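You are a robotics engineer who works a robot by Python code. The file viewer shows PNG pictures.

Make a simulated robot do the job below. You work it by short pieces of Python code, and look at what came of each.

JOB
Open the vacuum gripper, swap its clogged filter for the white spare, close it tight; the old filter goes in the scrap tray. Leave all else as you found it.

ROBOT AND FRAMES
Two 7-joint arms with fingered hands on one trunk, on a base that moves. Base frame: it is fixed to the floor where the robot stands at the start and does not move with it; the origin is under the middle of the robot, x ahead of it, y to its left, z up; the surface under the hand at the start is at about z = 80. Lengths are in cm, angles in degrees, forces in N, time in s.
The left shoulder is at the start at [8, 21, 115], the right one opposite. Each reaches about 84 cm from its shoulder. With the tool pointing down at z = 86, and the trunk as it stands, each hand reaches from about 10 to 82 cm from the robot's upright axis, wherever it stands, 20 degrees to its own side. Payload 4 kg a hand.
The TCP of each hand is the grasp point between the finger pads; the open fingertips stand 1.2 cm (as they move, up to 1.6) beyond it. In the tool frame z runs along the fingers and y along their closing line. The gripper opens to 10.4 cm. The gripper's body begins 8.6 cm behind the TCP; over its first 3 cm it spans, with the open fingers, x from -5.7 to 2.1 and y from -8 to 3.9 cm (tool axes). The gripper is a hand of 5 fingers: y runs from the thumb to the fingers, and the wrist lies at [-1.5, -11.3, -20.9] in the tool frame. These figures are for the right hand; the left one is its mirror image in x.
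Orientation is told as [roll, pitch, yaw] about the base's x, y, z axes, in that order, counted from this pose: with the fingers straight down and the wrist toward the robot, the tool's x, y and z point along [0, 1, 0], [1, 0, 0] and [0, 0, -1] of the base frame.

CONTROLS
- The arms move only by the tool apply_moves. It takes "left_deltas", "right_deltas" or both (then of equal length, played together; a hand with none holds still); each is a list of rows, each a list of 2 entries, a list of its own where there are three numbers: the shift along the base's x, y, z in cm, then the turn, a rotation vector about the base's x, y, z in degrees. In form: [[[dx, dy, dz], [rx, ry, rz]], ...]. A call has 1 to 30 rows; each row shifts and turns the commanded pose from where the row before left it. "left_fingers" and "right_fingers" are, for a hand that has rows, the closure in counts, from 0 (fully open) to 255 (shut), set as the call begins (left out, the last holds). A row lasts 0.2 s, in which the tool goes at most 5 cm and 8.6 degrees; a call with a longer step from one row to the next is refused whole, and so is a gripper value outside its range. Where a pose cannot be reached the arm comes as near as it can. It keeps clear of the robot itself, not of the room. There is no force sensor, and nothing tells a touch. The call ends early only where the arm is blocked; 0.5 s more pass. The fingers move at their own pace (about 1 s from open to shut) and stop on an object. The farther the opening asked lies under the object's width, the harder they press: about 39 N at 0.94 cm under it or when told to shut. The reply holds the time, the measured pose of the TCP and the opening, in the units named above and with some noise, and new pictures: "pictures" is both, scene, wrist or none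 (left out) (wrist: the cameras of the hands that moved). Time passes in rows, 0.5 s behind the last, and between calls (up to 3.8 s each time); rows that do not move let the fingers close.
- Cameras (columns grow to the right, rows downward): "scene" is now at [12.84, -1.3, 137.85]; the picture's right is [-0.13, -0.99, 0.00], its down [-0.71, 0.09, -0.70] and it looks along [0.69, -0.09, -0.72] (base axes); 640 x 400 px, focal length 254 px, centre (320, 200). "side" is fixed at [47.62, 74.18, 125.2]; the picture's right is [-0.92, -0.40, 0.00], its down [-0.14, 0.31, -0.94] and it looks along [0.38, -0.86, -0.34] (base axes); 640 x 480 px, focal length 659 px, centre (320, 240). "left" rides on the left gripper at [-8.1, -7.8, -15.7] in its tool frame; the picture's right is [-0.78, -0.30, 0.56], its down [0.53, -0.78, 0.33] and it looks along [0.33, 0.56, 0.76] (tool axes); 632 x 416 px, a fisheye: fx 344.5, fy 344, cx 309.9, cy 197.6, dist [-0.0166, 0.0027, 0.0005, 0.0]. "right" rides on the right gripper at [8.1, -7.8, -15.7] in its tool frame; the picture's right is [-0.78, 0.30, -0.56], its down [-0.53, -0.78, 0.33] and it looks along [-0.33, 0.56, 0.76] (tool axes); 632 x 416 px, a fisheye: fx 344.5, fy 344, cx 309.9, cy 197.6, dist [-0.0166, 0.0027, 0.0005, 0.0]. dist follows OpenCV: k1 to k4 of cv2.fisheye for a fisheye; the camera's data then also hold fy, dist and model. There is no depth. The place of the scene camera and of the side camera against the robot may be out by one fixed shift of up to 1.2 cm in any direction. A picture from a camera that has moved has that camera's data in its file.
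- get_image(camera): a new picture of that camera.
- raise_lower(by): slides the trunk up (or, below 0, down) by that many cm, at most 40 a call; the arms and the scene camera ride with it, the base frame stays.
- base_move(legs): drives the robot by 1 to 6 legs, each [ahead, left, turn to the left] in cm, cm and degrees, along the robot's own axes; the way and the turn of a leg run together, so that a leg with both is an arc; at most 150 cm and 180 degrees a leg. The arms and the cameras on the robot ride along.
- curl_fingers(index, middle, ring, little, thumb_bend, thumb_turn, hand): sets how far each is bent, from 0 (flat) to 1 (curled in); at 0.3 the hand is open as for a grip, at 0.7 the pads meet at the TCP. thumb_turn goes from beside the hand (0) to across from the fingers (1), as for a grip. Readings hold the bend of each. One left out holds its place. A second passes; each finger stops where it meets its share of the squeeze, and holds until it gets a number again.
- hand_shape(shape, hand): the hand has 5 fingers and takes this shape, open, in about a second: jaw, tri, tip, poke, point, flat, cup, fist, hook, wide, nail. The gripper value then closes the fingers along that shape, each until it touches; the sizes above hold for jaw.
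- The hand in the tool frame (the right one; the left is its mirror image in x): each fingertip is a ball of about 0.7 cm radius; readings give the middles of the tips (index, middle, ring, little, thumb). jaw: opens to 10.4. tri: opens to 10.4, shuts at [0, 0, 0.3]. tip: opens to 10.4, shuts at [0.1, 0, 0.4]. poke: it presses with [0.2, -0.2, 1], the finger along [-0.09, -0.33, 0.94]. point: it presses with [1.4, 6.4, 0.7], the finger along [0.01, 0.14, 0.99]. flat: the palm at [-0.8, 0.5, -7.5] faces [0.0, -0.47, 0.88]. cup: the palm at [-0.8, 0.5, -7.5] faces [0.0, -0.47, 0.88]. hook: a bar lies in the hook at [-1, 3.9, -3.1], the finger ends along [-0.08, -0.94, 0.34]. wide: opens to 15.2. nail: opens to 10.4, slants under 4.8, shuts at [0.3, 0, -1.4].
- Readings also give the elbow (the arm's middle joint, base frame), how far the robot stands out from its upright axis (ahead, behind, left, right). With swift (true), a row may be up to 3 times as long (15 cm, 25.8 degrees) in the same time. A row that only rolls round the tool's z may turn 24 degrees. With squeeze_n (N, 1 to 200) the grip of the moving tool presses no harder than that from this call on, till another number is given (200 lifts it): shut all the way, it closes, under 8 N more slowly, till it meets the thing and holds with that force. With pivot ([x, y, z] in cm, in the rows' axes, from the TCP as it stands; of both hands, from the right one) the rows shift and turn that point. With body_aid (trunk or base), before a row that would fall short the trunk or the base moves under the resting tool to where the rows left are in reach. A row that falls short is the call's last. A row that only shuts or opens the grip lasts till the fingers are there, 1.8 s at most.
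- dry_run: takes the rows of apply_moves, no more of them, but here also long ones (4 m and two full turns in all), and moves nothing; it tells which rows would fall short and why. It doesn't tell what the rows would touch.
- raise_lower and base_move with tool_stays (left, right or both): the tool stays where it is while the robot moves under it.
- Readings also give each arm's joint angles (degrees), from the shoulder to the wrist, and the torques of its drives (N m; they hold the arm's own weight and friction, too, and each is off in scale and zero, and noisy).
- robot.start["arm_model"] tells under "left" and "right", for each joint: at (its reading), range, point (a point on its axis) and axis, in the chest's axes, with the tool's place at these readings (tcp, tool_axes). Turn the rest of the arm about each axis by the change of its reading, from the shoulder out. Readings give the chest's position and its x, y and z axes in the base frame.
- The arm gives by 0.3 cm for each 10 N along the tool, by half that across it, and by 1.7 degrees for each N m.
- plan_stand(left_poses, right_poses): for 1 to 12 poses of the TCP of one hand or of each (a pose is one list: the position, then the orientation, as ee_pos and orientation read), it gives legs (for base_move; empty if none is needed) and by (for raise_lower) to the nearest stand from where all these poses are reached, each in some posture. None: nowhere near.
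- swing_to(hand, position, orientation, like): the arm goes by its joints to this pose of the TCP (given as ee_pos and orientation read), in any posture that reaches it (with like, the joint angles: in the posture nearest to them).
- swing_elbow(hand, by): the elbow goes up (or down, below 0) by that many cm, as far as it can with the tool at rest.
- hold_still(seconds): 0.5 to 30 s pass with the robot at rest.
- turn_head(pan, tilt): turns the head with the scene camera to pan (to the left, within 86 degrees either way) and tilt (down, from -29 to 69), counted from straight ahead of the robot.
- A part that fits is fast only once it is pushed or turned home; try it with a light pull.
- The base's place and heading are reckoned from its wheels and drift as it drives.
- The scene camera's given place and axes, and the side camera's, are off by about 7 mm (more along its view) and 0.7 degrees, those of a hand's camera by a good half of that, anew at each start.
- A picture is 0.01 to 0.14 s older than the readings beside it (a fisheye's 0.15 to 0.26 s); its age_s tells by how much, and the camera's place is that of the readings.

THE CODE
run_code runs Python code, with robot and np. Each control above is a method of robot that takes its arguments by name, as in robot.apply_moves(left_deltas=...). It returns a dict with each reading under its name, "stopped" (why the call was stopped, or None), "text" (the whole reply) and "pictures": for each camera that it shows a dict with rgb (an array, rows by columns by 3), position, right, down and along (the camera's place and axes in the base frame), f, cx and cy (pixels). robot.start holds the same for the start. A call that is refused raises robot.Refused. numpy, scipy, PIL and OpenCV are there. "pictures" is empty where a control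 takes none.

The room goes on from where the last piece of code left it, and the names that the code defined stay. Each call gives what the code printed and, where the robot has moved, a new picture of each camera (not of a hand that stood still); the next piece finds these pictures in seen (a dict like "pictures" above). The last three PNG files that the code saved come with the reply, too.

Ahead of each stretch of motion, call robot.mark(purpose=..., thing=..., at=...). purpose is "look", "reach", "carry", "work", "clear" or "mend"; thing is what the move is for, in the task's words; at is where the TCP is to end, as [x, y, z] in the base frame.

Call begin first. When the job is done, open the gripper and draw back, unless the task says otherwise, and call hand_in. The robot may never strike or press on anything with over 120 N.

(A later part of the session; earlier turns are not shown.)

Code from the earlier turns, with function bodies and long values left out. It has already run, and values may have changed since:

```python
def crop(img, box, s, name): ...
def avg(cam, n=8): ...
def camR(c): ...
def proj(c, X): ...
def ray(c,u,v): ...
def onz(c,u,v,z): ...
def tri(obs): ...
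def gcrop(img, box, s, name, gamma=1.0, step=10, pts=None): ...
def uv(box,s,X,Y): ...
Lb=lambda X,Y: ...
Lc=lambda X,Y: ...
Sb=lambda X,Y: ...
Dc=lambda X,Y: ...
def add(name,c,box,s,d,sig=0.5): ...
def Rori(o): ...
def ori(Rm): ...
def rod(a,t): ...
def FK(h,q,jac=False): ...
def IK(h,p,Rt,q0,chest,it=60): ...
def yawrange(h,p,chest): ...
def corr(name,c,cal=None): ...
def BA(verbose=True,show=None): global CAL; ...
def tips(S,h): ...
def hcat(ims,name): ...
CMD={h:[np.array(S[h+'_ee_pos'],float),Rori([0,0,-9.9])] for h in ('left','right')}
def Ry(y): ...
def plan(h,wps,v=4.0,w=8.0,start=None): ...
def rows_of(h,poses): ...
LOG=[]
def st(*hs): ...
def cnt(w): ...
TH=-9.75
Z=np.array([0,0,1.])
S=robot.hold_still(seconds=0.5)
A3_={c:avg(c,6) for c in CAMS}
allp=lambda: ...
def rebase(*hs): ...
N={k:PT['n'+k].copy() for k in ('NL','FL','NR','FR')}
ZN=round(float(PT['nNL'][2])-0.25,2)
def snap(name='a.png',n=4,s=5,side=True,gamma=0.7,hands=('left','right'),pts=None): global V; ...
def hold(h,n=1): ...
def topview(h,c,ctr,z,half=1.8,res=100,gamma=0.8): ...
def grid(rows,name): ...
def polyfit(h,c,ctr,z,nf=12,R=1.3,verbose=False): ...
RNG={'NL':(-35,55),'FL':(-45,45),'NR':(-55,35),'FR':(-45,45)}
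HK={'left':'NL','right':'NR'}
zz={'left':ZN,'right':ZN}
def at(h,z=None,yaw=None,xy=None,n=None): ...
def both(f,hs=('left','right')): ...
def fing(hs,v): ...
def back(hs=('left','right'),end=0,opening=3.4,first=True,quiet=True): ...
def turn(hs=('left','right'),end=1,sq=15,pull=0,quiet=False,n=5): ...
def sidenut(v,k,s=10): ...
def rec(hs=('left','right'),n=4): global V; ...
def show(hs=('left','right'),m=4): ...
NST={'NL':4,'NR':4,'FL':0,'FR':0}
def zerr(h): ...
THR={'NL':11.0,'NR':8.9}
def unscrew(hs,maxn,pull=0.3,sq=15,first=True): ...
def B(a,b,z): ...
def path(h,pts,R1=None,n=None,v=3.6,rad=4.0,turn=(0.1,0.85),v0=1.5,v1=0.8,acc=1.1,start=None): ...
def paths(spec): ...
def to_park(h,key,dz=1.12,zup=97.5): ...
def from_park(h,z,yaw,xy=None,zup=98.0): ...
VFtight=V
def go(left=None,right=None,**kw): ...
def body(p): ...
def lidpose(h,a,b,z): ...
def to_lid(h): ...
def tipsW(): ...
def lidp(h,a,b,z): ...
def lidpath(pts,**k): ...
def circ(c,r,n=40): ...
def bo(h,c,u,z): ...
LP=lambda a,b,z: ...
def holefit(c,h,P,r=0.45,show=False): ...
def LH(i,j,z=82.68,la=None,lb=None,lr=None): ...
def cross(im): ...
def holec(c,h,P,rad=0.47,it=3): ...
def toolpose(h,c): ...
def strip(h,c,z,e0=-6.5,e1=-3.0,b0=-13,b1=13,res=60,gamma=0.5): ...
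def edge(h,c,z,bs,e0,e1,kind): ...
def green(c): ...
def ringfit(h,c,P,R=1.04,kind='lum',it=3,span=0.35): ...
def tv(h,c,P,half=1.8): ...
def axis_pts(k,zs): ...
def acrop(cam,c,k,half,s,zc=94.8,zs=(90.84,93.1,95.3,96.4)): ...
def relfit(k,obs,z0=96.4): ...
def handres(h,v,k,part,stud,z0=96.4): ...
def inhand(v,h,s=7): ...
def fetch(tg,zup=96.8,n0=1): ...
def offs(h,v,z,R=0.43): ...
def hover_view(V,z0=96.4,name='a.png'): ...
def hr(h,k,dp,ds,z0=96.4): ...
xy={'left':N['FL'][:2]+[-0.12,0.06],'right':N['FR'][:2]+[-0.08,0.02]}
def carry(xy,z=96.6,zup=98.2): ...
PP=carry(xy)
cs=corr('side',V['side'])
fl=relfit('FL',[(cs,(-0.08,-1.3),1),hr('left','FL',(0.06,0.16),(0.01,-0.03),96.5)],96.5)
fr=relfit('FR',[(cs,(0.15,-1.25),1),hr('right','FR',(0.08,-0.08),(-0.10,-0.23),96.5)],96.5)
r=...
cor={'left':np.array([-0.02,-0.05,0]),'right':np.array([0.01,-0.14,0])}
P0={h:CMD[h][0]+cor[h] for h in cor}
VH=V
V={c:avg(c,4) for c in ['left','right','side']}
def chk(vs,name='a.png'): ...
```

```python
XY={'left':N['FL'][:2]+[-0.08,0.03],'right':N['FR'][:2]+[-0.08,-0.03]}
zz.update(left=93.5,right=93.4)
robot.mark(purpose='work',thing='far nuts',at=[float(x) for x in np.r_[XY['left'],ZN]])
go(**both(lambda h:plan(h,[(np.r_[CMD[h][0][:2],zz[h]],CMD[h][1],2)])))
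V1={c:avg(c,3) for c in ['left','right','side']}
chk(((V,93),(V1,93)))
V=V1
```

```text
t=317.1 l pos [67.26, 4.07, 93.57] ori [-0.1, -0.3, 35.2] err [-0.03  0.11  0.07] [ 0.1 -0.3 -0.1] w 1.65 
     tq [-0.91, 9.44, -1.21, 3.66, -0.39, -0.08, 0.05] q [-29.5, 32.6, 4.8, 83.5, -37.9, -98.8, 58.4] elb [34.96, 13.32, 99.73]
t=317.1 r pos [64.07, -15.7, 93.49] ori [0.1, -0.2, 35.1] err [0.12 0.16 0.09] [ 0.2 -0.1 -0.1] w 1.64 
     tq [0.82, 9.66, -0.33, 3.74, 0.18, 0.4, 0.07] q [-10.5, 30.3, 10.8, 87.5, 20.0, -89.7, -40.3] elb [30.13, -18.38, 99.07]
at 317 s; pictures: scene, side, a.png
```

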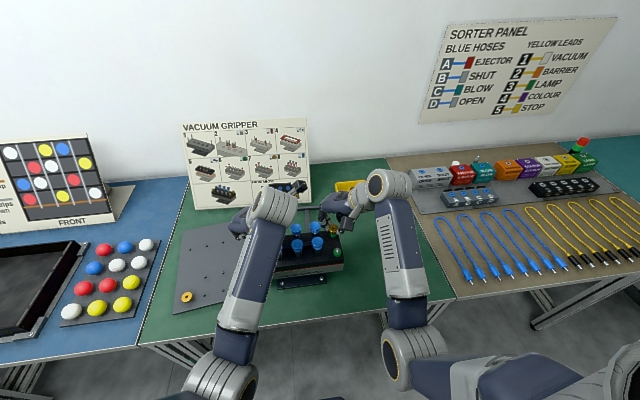

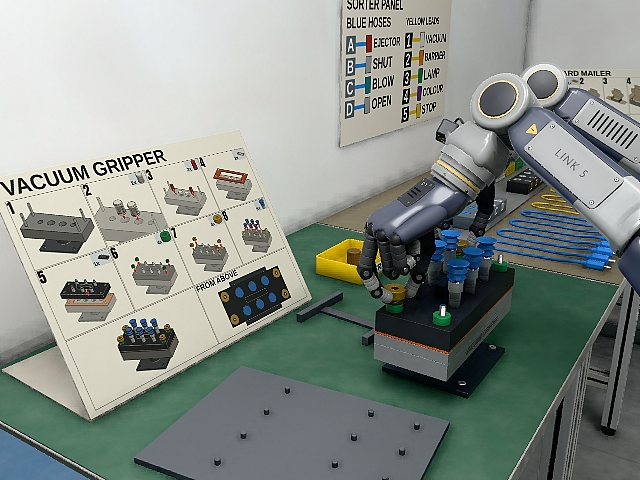

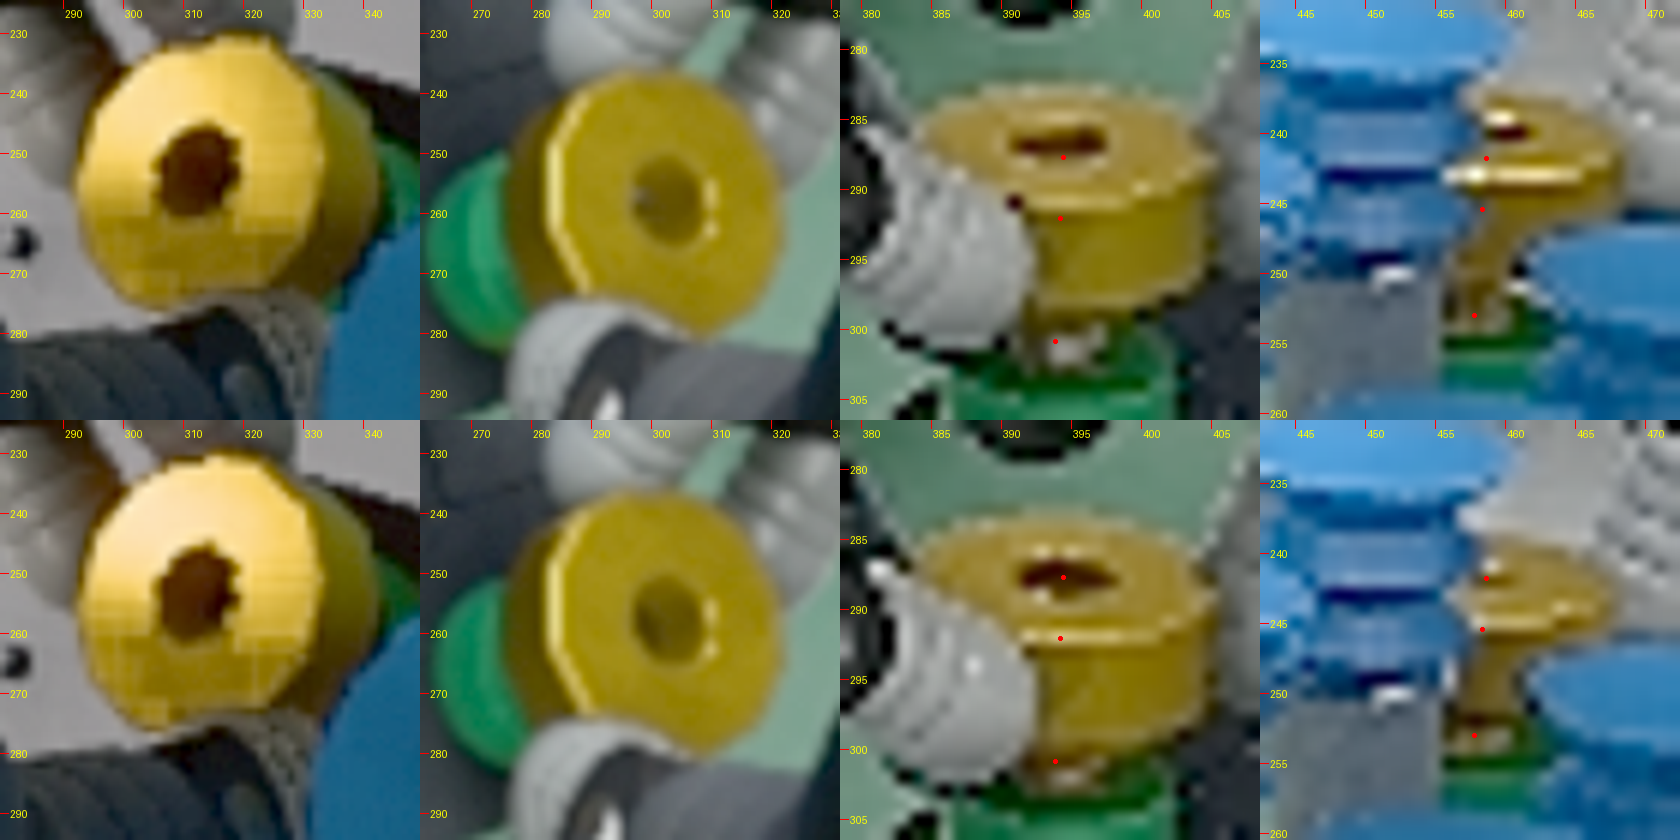

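```python
def tq(): return [(HK[h],round(float(zerr(h)),2),round(float(S[h+'_orientation'][2]-np.degrees(np.arctan2(CMD[h][1][1,1],CMD[h][1][0,1]))),1),S[h+'_grip_width'],S[h+'_joint torques'][1],S[h+'_joint torques'][3],S[h+'_joint torques'][6]) for h in ('left','right')]
zz.update(left=93.45,right=93.35)
go(**both(lambda h:plan(h,[at(h,yaw=RNG[HK[h]][0],xy=XY[h],n=7)])))
print(tq())
V1={c:avg(c,3) for c in ['left','right','side']}
chk(((V,93),(V1,93)))
V=V1; NT_={'FL':1,'FR':1}
for h in ('left','right'): print(h,polyfit(h,V[h],N[HK[h]],93.63))
```

```text
t=319.0 l pos [67.58, 4.12, 93.49] ori [0.2, -0.3, -54.8] err [0.23 0.14 0.04] [-0.1 -0.3 -0. ] w 1.57 
     tq [-1.02, 7.76, -0.95, 3.01, 0.69, -0.81, 0.1] q [-6.6, 29.7, 5.5, 88.0, 21.9, -89.0, -38.5] elb [36.3, 18.78, 98.79]
t=319.0 r pos [63.95, -15.87, 93.51] ori [0.2, 0.0, -54.8] err [ 0.01 -0.1   0.16] [ 0.1 -0.2 -0. ] w 1.71 
     tq [-0.83, 8.54, -1.21, 3.1, -0.28, 0.04, 0.15] q [-33.7, 33.2, 11.2, 82.9, -40.5, -96.9, 56.5] elb [30.0, -12.15, 99.73]
[('FL', 0.04, -0.1, 1.57, 7.76, 3.01, 0.1), ('FR', 0.16, -0.1, 1.71, 8.54, 3.1, 0.15)]
left (array([67.365,  4.057]), np.float64(1.347), np.float64(12.8), np.float64(39.1))
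right (array([ 63.868, -15.87 ]), np.float64(1.359), np.float64(14.9), np.float64(40.1))
at 319 s; pictures: scene, right, left, side, a.png
```

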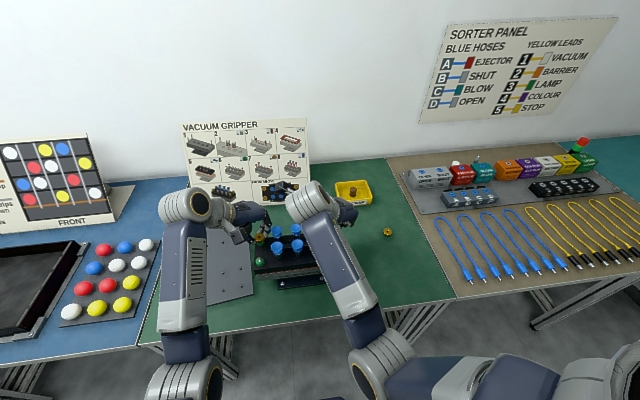

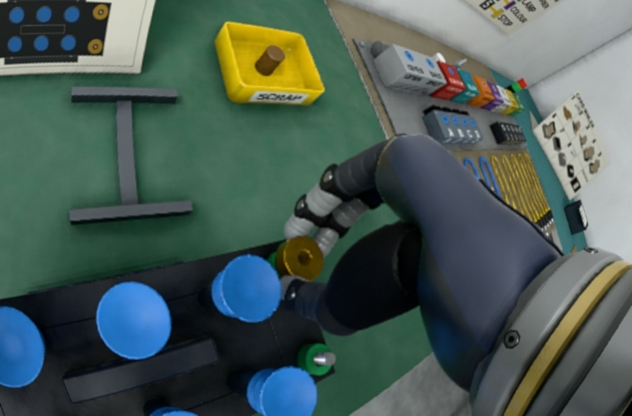

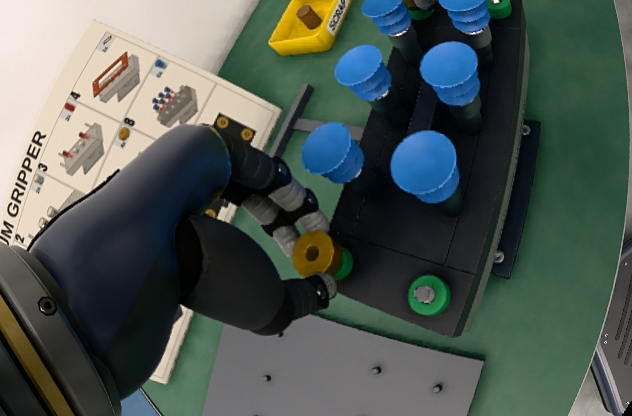

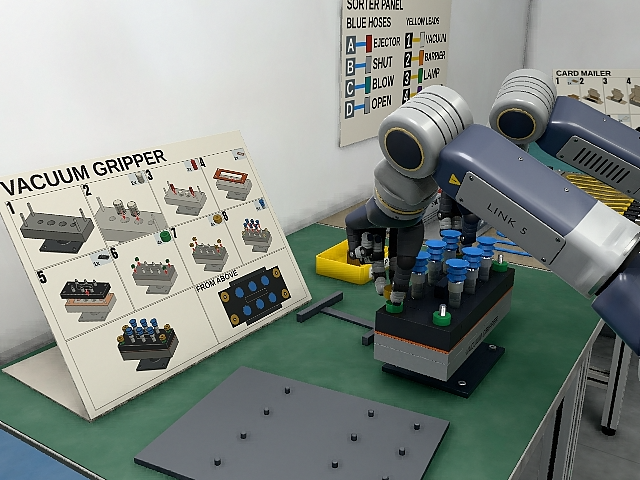

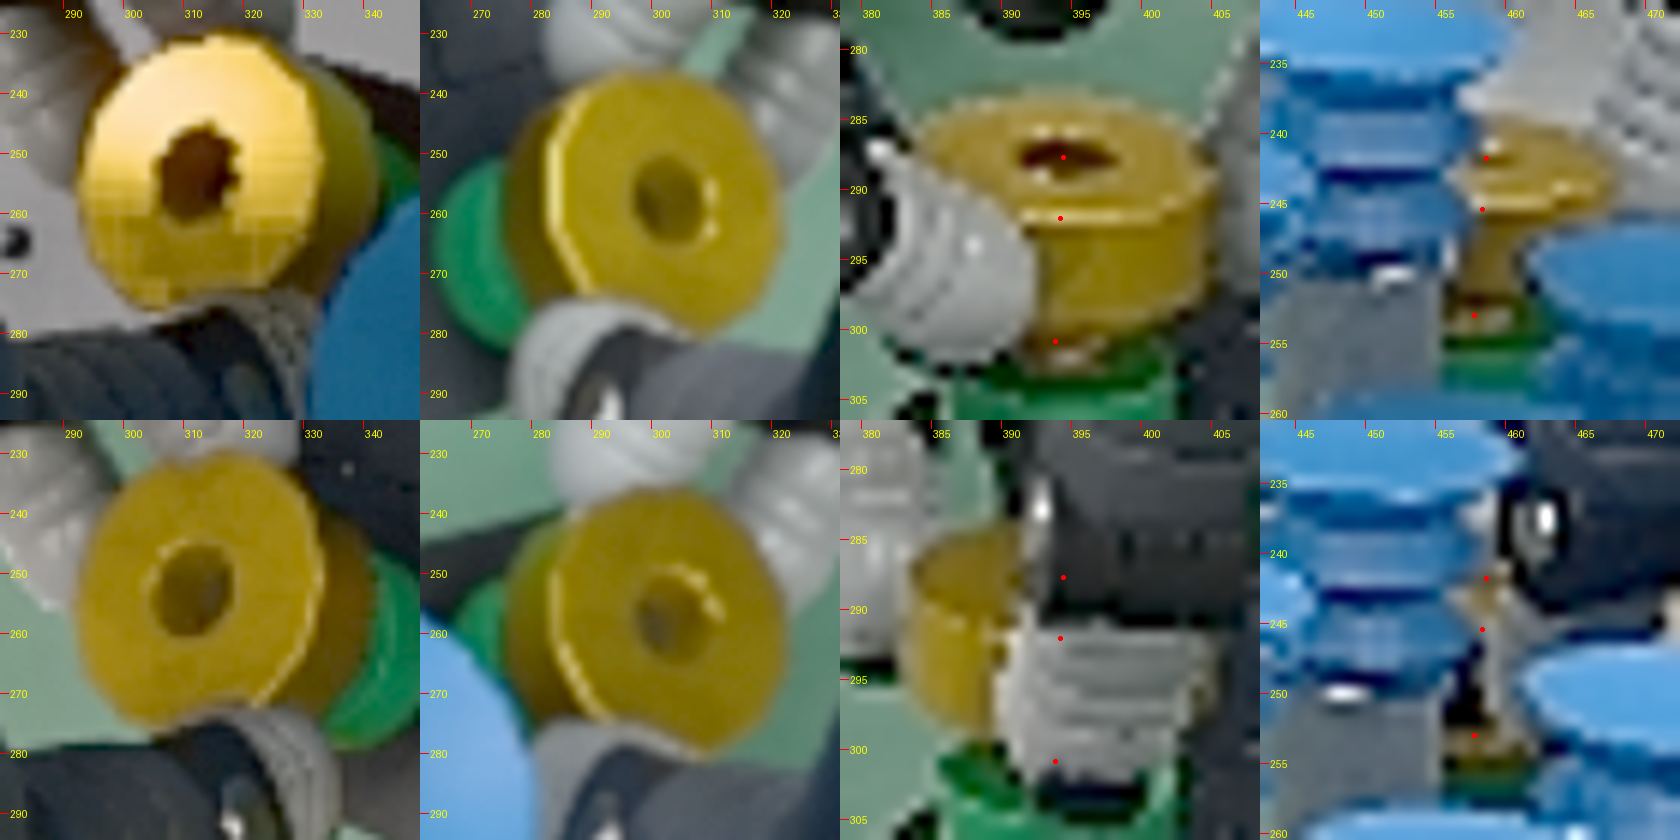

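```python
def back2(hs,opening=3.4,end=1):
    go(**both(lambda h:hold(h)+plan(h,[at(h,yaw=RNG[HK[h]][end],xy=XY[h],n=5)]),hs),**fing(hs,cnt(opening)),quiet=True)
def stroke(hs,press=0.08,sq=15,pull=0,n=5):
    def f(h):
        w=[at(h,z=zz[h]-0.025-press,yaw=RNG[HK[h]][0],xy=XY[h],n=n)]
        if pull: w.append(at(h,z=zz[h]+pull,yaw=RNG[HK[h]][0],xy=XY[h],n=1))
        return hold(h)+plan(h,w)
    go(**both(f,hs),**fing(hs,255),squeeze_n=sq,quiet=True)
    for h in hs: NT_[HK[h]]+=1
HS=('left','right'); PH={}
def phases(tag):
    global V
    V={c:avg(c,2) for c in ['left','right','side']}
    o=[]
    for h in HS:
        k=HK[h]; z=max(93.26,93.66-0.025*NT_[k]); p=polyfit(h,V[h],N[k],z); o.append((k,NT_[k],float(p[2]),(p[0]-N[k][:2]).round(2).tolist()))
    print('   ',tag,o); return V
for i in range(2):
    for h in HS: zz[h]=ZN+0.025*(16-NT_[HK[h]])
    back2(HS); print(S['t'],'back',tq()); Vb=phases('open')
    stroke(HS,pull=0.3 if i==1 else 0); print(S['t'],'turn',tq()); phases('turned')
chk(((Vb,93),(V,93)))
```

```text
322.2 back [('FL', -0.16, -0.0, 3.31, 11.14, 4.17, 0.18), ('FR', -0.09, -0.1, 3.39, 10.22, 4.97, 0.15)]
    open [('FL', 1, 9.5, [-0.16, -0.21]), ('FR', 1, 12.9, [-0.02, -0.15])]
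324.3 turn [('FL', -0.02, 0.1, 1.49, 9.64, 4.25, 0.12), ('FR', -0.01, -0.2, 1.85, 11.05, 4.32, 0.15)]
    turned [('FL', 2, 13.4, [0.01, 0.08]), ('FR', 2, 16.6, [-0.13, 0.05])]
327.4 back [('FL', 0.01, -0.1, 3.4, 10.95, 4.67, 0.08), ('FR', -0.11, -0.0, 3.39, 9.93, 4.57, 0.14)]
    open [('FL', 2, 11.5, [0.16, 0.05]), ('FR', 2, 15.4, [-0.07, -0.07])]
330.1 turn [('FL', -0.33, -0.5, 1.69, 10.55, 5.77, 0.16), ('FR', -0.37, -0.0, 1.63, 14.34, 6.76, 0.31)]
    turned [('FL', 3, 12.9, [-0.01, 0.07]), ('FR', 3, 20.9, [-0.22, -0.01])]
at 330 s; pictures: scene, side, a.png
```

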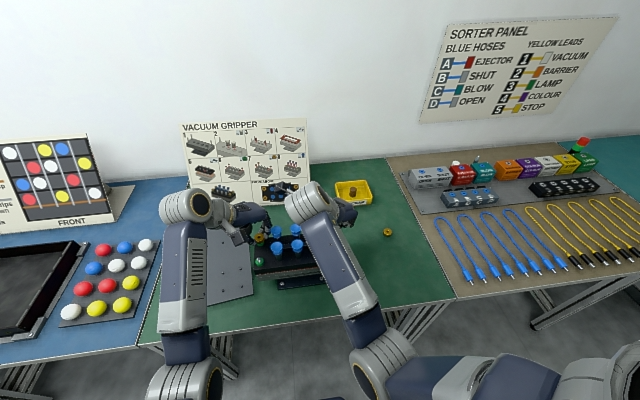

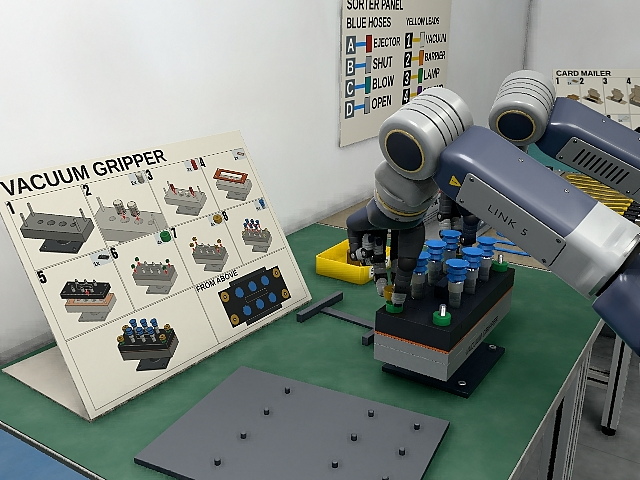

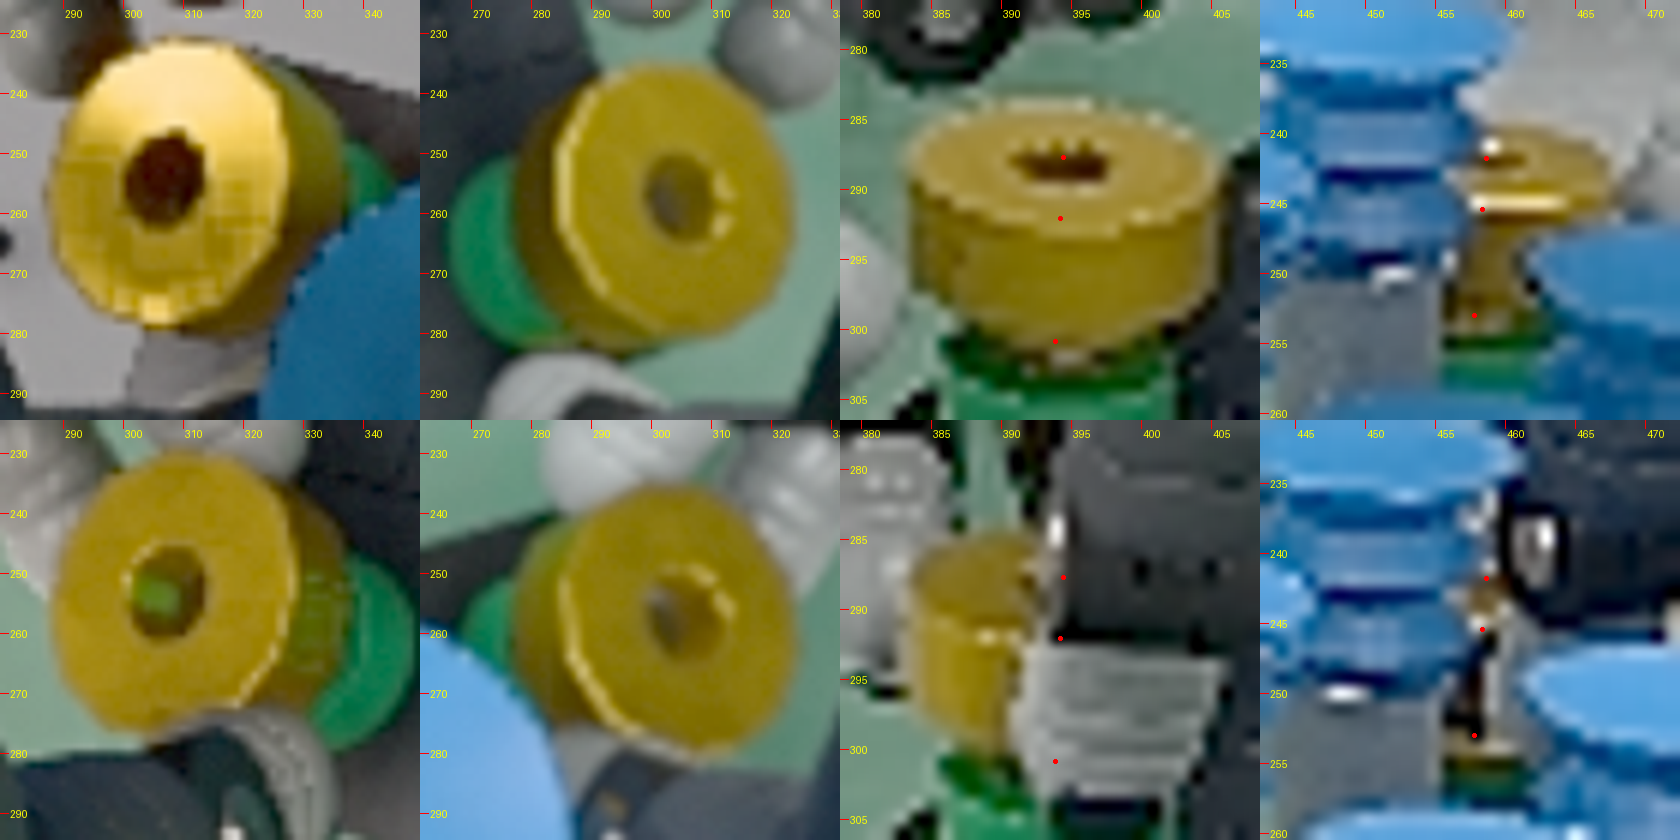

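```python
robot.mark(purpose='work',thing='far nuts',at=[float(x) for x in np.r_[XY['left'],ZN]])
keep=[]
for i in range(11):
    for h in HS: zz[h]=ZN+0.025*(16-NT_[HK[h]])
    back2(HS); a=tq()
    if i in (3,7,10): keep.append((phases('open'),93))
    stroke(HS,press=0.02); print(S['t'],NT_['FL'],'back',[x[1:2]+x[4:] for x in a],'turn',[x[1:] for x in tq()])
    if S['stopped']: break
phases('turned')
chk(keep)
```

```text
334.9 4 back [(-0.0, 11.06, 4.07, 0.08), (-0.09, 10.09, 4.71, 0.19)] turn [(-0.1, -0.0, 1.53, 10.27, 4.78, 0.06), (-0.14, -0.2, 1.64, 10.15, 4.3, 0.01)]
339.6 5 back [(-0.18, 11.57, 4.04, 0.12), (0.03, 9.83, 4.62, 0.18)] turn [(-0.09, -0.0, 1.7, 9.76, 4.44, 0.08), (-0.26, -0.0, 1.83, 9.99, 4.82, 0.15)]
344.9 6 back [(-0.23, 10.51, 4.32, 0.06), (-0.11, 9.83, 4.93, 0.15)] turn [(-0.13, -0.0, 1.62, 10.56, 5.0, 0.01), (-0.26, 0.0, 1.9, 11.17, 4.65, 0.14)]
    open [('FL', 6, 18.7, [-0.16, 0.04]), ('FR', 6, 8.7, [-0.18, -0.02])]
350.1 7 back [(-0.22, 11.01, 4.3, 0.07), (-0.03, 10.13, 4.79, 0.19)] turn [(-0.06, 0.0, 1.79, 8.86, 4.24, 0.18), (-0.22, -0.1, 1.68, 10.78, 4.28, 0.17)]
354.7 8 back [(-0.18, 10.29, 4.56, 0.17), (-0.23, 10.19, 4.87, 0.1)] turn [(-0.31, 0.1, 1.63, 10.67, 4.89, 0.15), (-0.19, -0.1, 1.75, 9.8, 4.76, 0.12)]
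360.0 9 back [(-0.27, 11.19, 4.19, 0.07), (-0.2, 11.01, 4.43, 0.16)] turn [(-0.31, -0.0, 1.61, 9.86, 4.39, 0.19), (-0.24, -0.1, 1.89, 11.02, 4.17, 0.19)]
365.4 10 back [(-0.28, 10.62, 4.16, 0.07), (-0.29, 10.05, 4.68, 0.16)] turn [(-0.26, -0.0, 1.81, 9.95, 5.56, 0.17), (-0.26, 0.0, 1.82, 11.54, 4.2, 0.15)]
    open [('FL', 10, 17.5, [-0.18, -0.02]), ('FR', 10, 23.3, [-0.2, -0.01])]
370.2 11 back [(-0.26, 11.12, 3.82, 0.09), (-0.13, 9.78, 4.56, 0.22)] turn [(-0.34, -0.2, 1.81, 10.14, 5.1, 0.23), (-0.14, -0.2, 1.84, 10.67, 4.15, 0.28)]
375.0 12 back [(-0.33, 11.56, 4.09, 0.06), (-0.21, 10.55, 4.53, 0.14)] turn [(-0.22, -0.2, 1.64, 10.39, 4.75, 0.2), (-0.24, -0.0, 1.48, 11.59, 4.37, 0.29)]
379.8 13 back [(-0.33, 10.63, 4.21, 0.07), (-0.25, 10.16, 4.63, 0.18)] turn [(-0.37, 0.0, 1.99, 11.23, 4.58, 0.15), (-0.29, -0.0, 1.79, 12.1, 4.6, 0.34)]
    open [('FL', 13, 3.9, [-0.04, -0.09]), ('FR', 13, 8.5, [-0.03, -0.05])]
385.1 14 back [(-0.33, 11.02, 4.07, 0.05), (-0.3, 10.25, 4.45, 0.19)] turn [(-0.39, -0.4, 2.01, 10.71, 4.8, 0.12), (-0.31, -0.1, 2.02, 10.28, 4.05, 0.1)]
    turned [('FL', 14, 6.6, [0.07, 0.06]), ('FR', 14, 8.8, [0.01, -0.01])]
at 385 s; pictures: scene, right, left, side, a.png
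```

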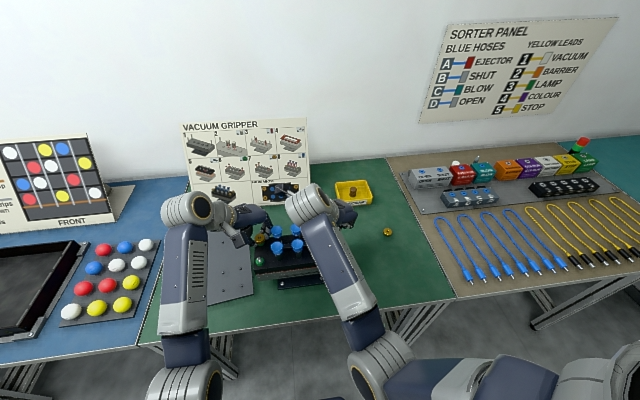

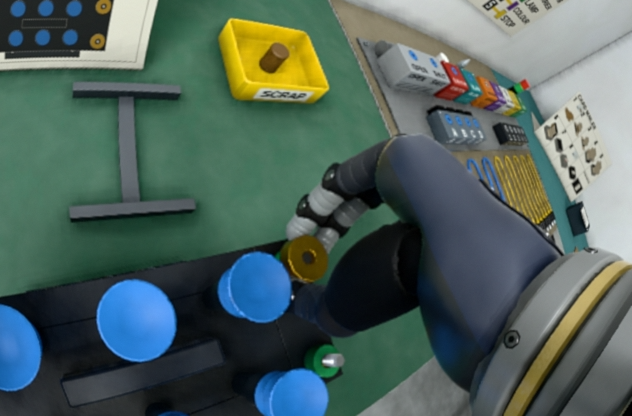

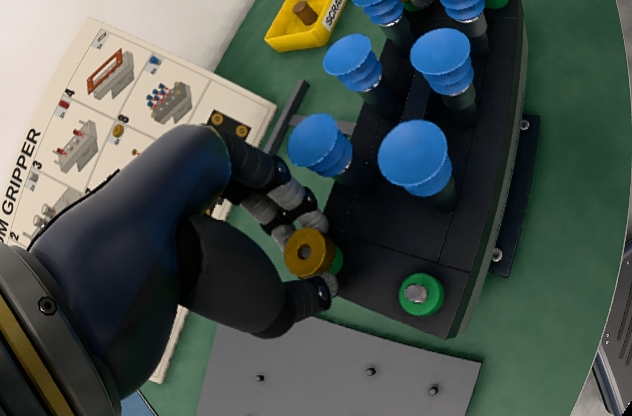

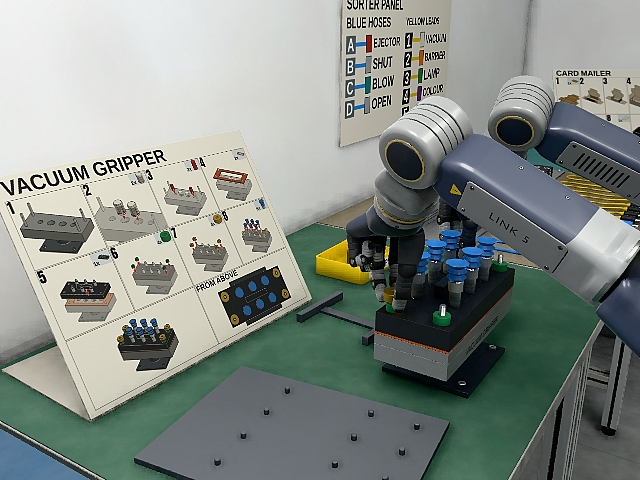

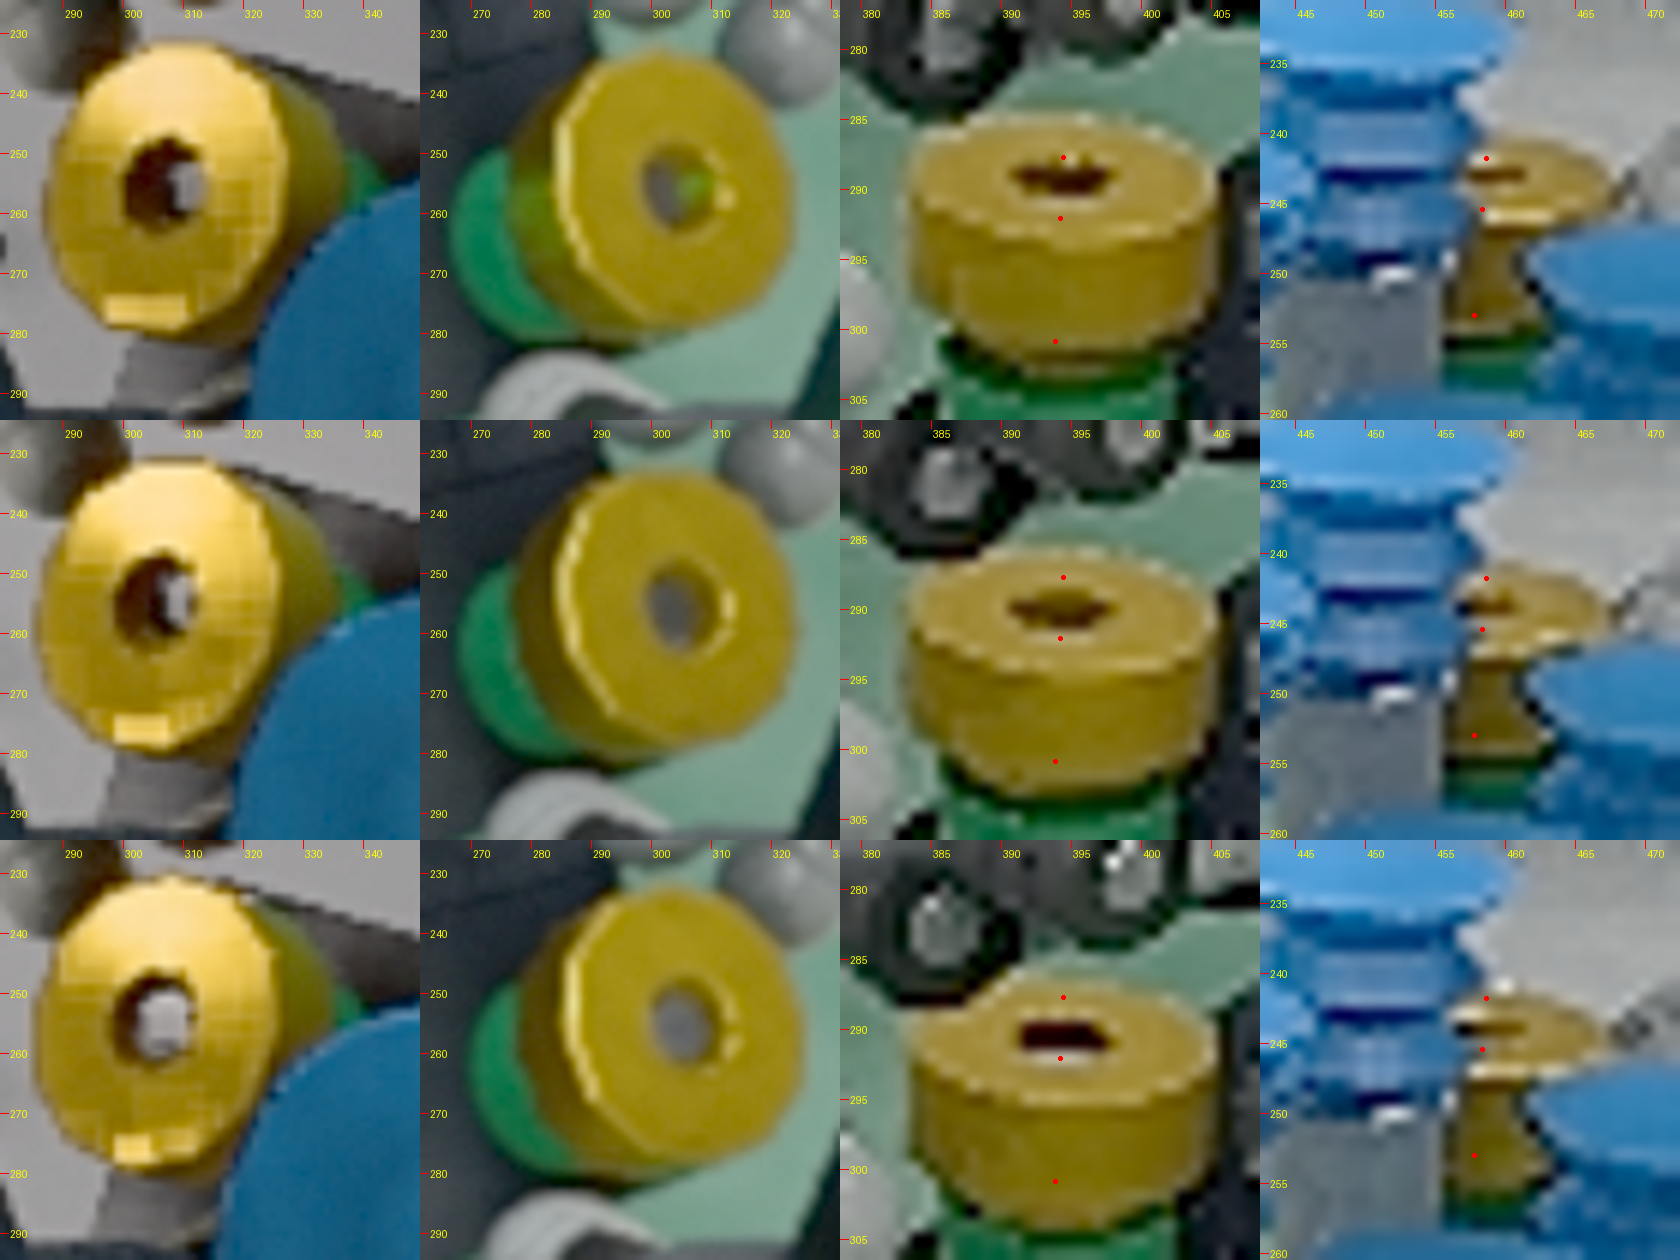

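```python
CMD['left'][0][2]-=0.33; CMD['right'][0][2]-=0.28
def back3(hs,span=75,opening=3.4):
    go(**both(lambda h:hold(h)+plan(h,[at(h,yaw=RNG[HK[h]][0]+span,xy=XY[h],n=5)]),hs),**fing(hs,cnt(opening)),quiet=True)
def ph3(tag,n=4):
    global V
    V={c:avg(c,n) for c in ['left','right','side']}
    print('   ',tag,[(HK[h],NT_[HK[h]],)+tuple(float(x) for x in polyfit(h,V[h],N[HK[h]],93.28)[1:3]) for h in HS]); return V
for h in HS: print(h,'tight ref',polyfit(h,VFtight[h],N[HK[h]],93.26))
for r in LOG[:40]:
    if 'left_ee_pos' in r and r['left_grip_width']<2.5 and r['t']<45: print(r['t'],r['left_orientation'],r['left_grip_width'],r['left_joint torques'][4:],'|',r['right_orientation'],r['right_grip_width'],r['right_joint torques'][4:])
keep=[]
for h in HS: zz[h]=ZN+0.04
back3(HS); print(S['t'],'back',tq()); keep.append((ph3('open'),93))
stroke(HS,press=0.0,sq=28); print(S['t'],'turn',tq(),[S[h+'_joint torques'][4:] for h in HS]); keep.append((ph3('turned'),93))
chk(keep+[(VFtight,93)])
```

```text
left tight ref (array([67.443,  4.045]), np.float64(1.345), np.float64(21.3), np.float64(17.9))
right tight ref (array([ 63.805, -15.76 ]), np.float64(1.375), np.float64(21.4), np.float64(19.5))
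11.6 [0.3, 0.0, -39.5] 1.75 [0.41, 0.97, 0.11] | [0.0, 0.0, -64.7] 1.44 [-1.21, 0.27, 0.14]
12.7 [-0.2, 0.1, -9.7] 1.54 [-0.8, 1.42, 0.13] | [-0.2, 0.2, -34.6] 1.28 [-1.79, 0.47, 0.03]
13.8 [-0.4, -0.2, 35.5] 1.53 [-1.32, 0.17, 0.07] | [-0.1, 0.3, 10.6] 1.21 [-2.57, 2.26, -0.2]
20.1 [0.2, 0.0, 45.0] 1.88 [-1.93, 0.48, 0.17] | [0.2, 0.1, 25.3] 1.85 [0.34, 1.7, 0.13]
25.3 [0.1, -0.2, 45.5] 1.73 [-1.59, 1.09, 0.32] | [-0.1, 0.1, 25.5] 1.55 [0.34, 1.2, 0.13]
31.4 [0.4, 0.0, 45.2] 1.48 [-1.15, 1.11, 0.23] | [0.4, 0.0, 25.3] 1.55 [0.18, 1.81, 0.1]
36.3 [-0.1, 0.2, 45.6] 1.44 [-1.3, 1.02, 0.23] | [0.1, 0.5, 25.4] 1.64 [0.08, 1.62, 0.1]
41.1 [0.2, -0.3, 45.5] 1.55 [-1.5, 1.14, 0.26] | [0.1, 0.2, 25.2] 1.61 [-0.05, 1.19, 0.12]
387.7 back [('FL', -0.02, 0.0, 3.27, 10.48, 4.81, 0.07), ('FR', 0.04, 0.1, 3.44, 9.32, 4.99, 0.18)]
    open [('FL', 14, 1.331, 4.4), ('FR', 14, 1.375, 9.3)]
390.2 turn [('FL', -0.16, 0.0, 1.49, 9.07, 3.69, 0.18), ('FR', -0.05, 0.0, 1.59, 10.96, 3.88, 0.19)] [[1.64, -0.59, 0.18], [-0.54, 0.57, 0.19]]
    turned [('FL', 15, 1.335, 29.1), ('FR', 15, 1.357, 1.4)]
at 390 s; pictures: scene, right, left, side, a.png
```

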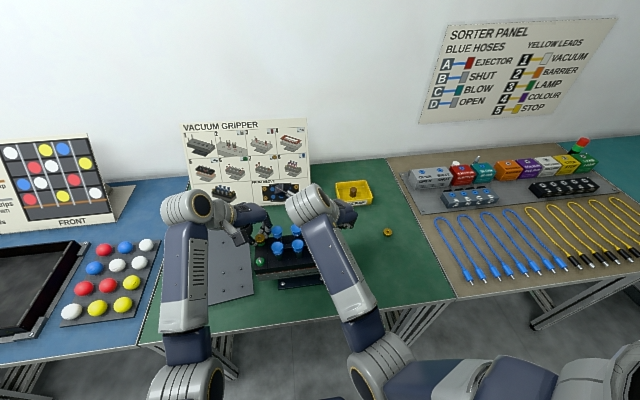

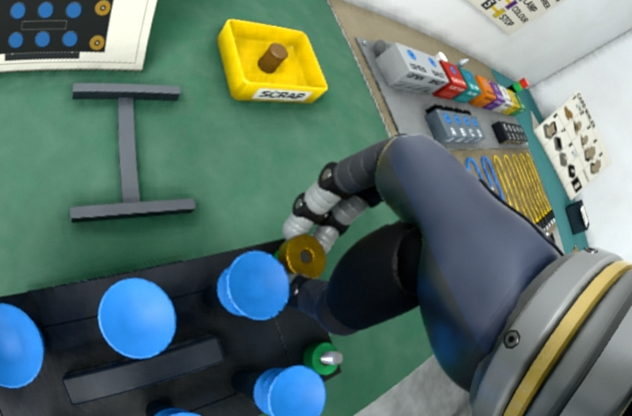

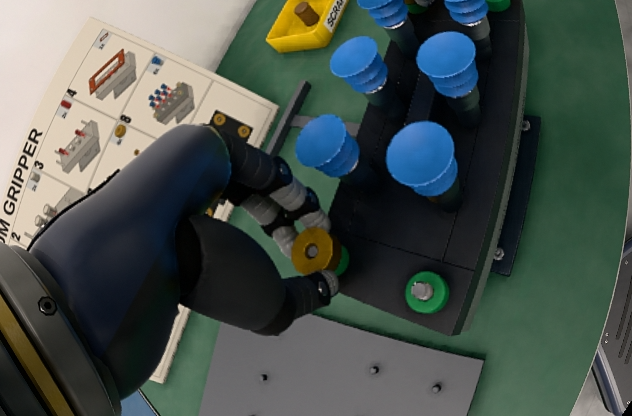

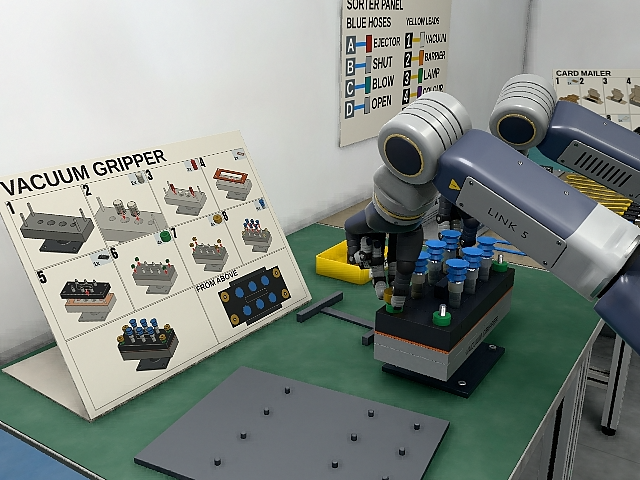

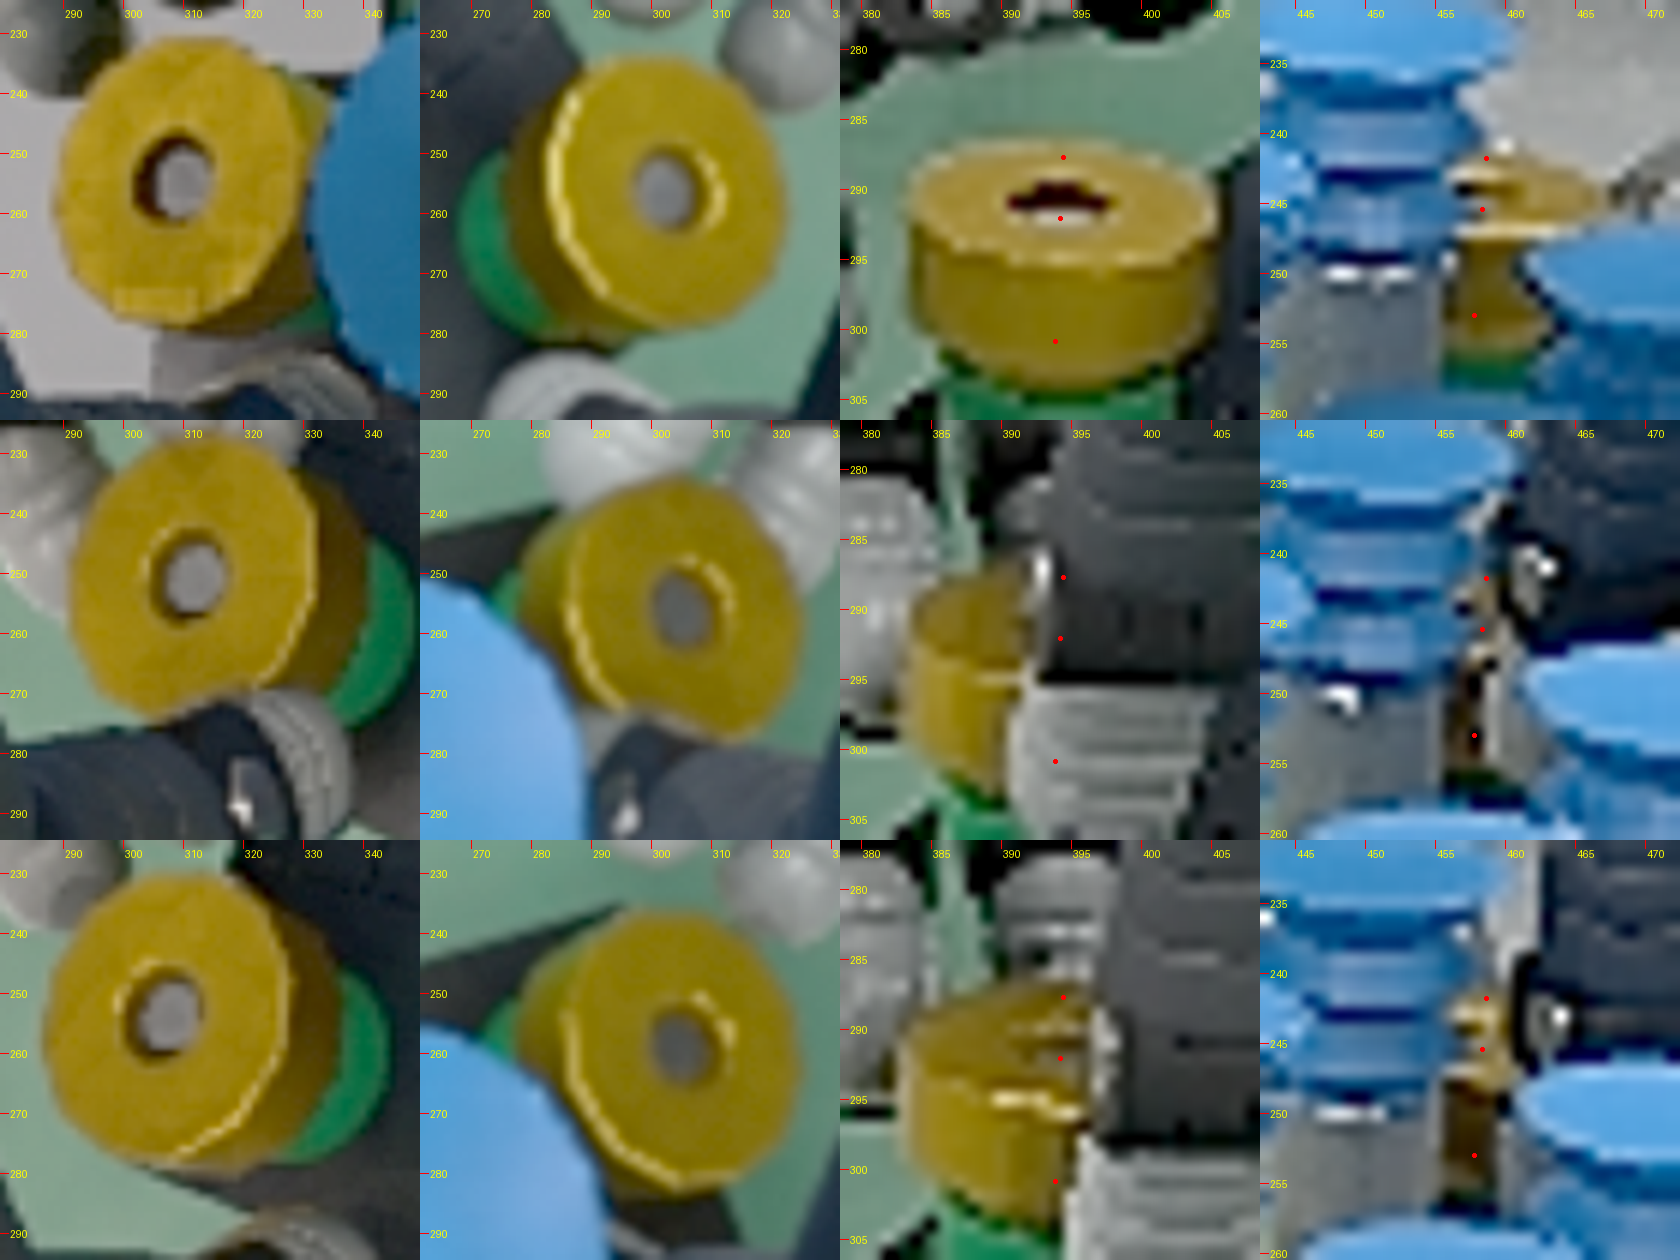

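```python
keep=[]
for h in HS: zz[h]=ZN+0.05
back3(HS); print(S['t'],'back',tq()); keep.append((ph3('open',6),93)); Vo15=V
stroke(HS,press=0.0,sq=39,n=6); print(S['t'],'turn',tq(),[S[h+'_joint torques'][4:] for h in HS]); keep.append((ph3('turned'),93))
chk(keep+[(A3_,93)] if 'left' in A3_ and 'right' in A3_ else keep)
```

```text
393.0 back [('FL', -0.08, 0.1, 3.52, 10.79, 4.2, 0.07), ('FR', 0.04, 0.0, 3.63, 9.55, 4.55, 0.18)]
    open [('FL', 15, 1.327, 29.3), ('FR', 15, 1.365, 1.2)]
395.7 turn [('FL', -0.19, 0.5, 1.39, 12.39, 5.26, 0.06), ('FR', -0.12, -0.0, 1.29, 10.78, 5.29, 0.26)] [[2.14, 0.57, 0.06], [-1.3, 0.59, 0.26]]
    turned [('FL', 16, 1.325, 25.6), ('FR', 16, 1.351, 24.4)]
at 396 s; pictures: scene, right, side, a.png
```

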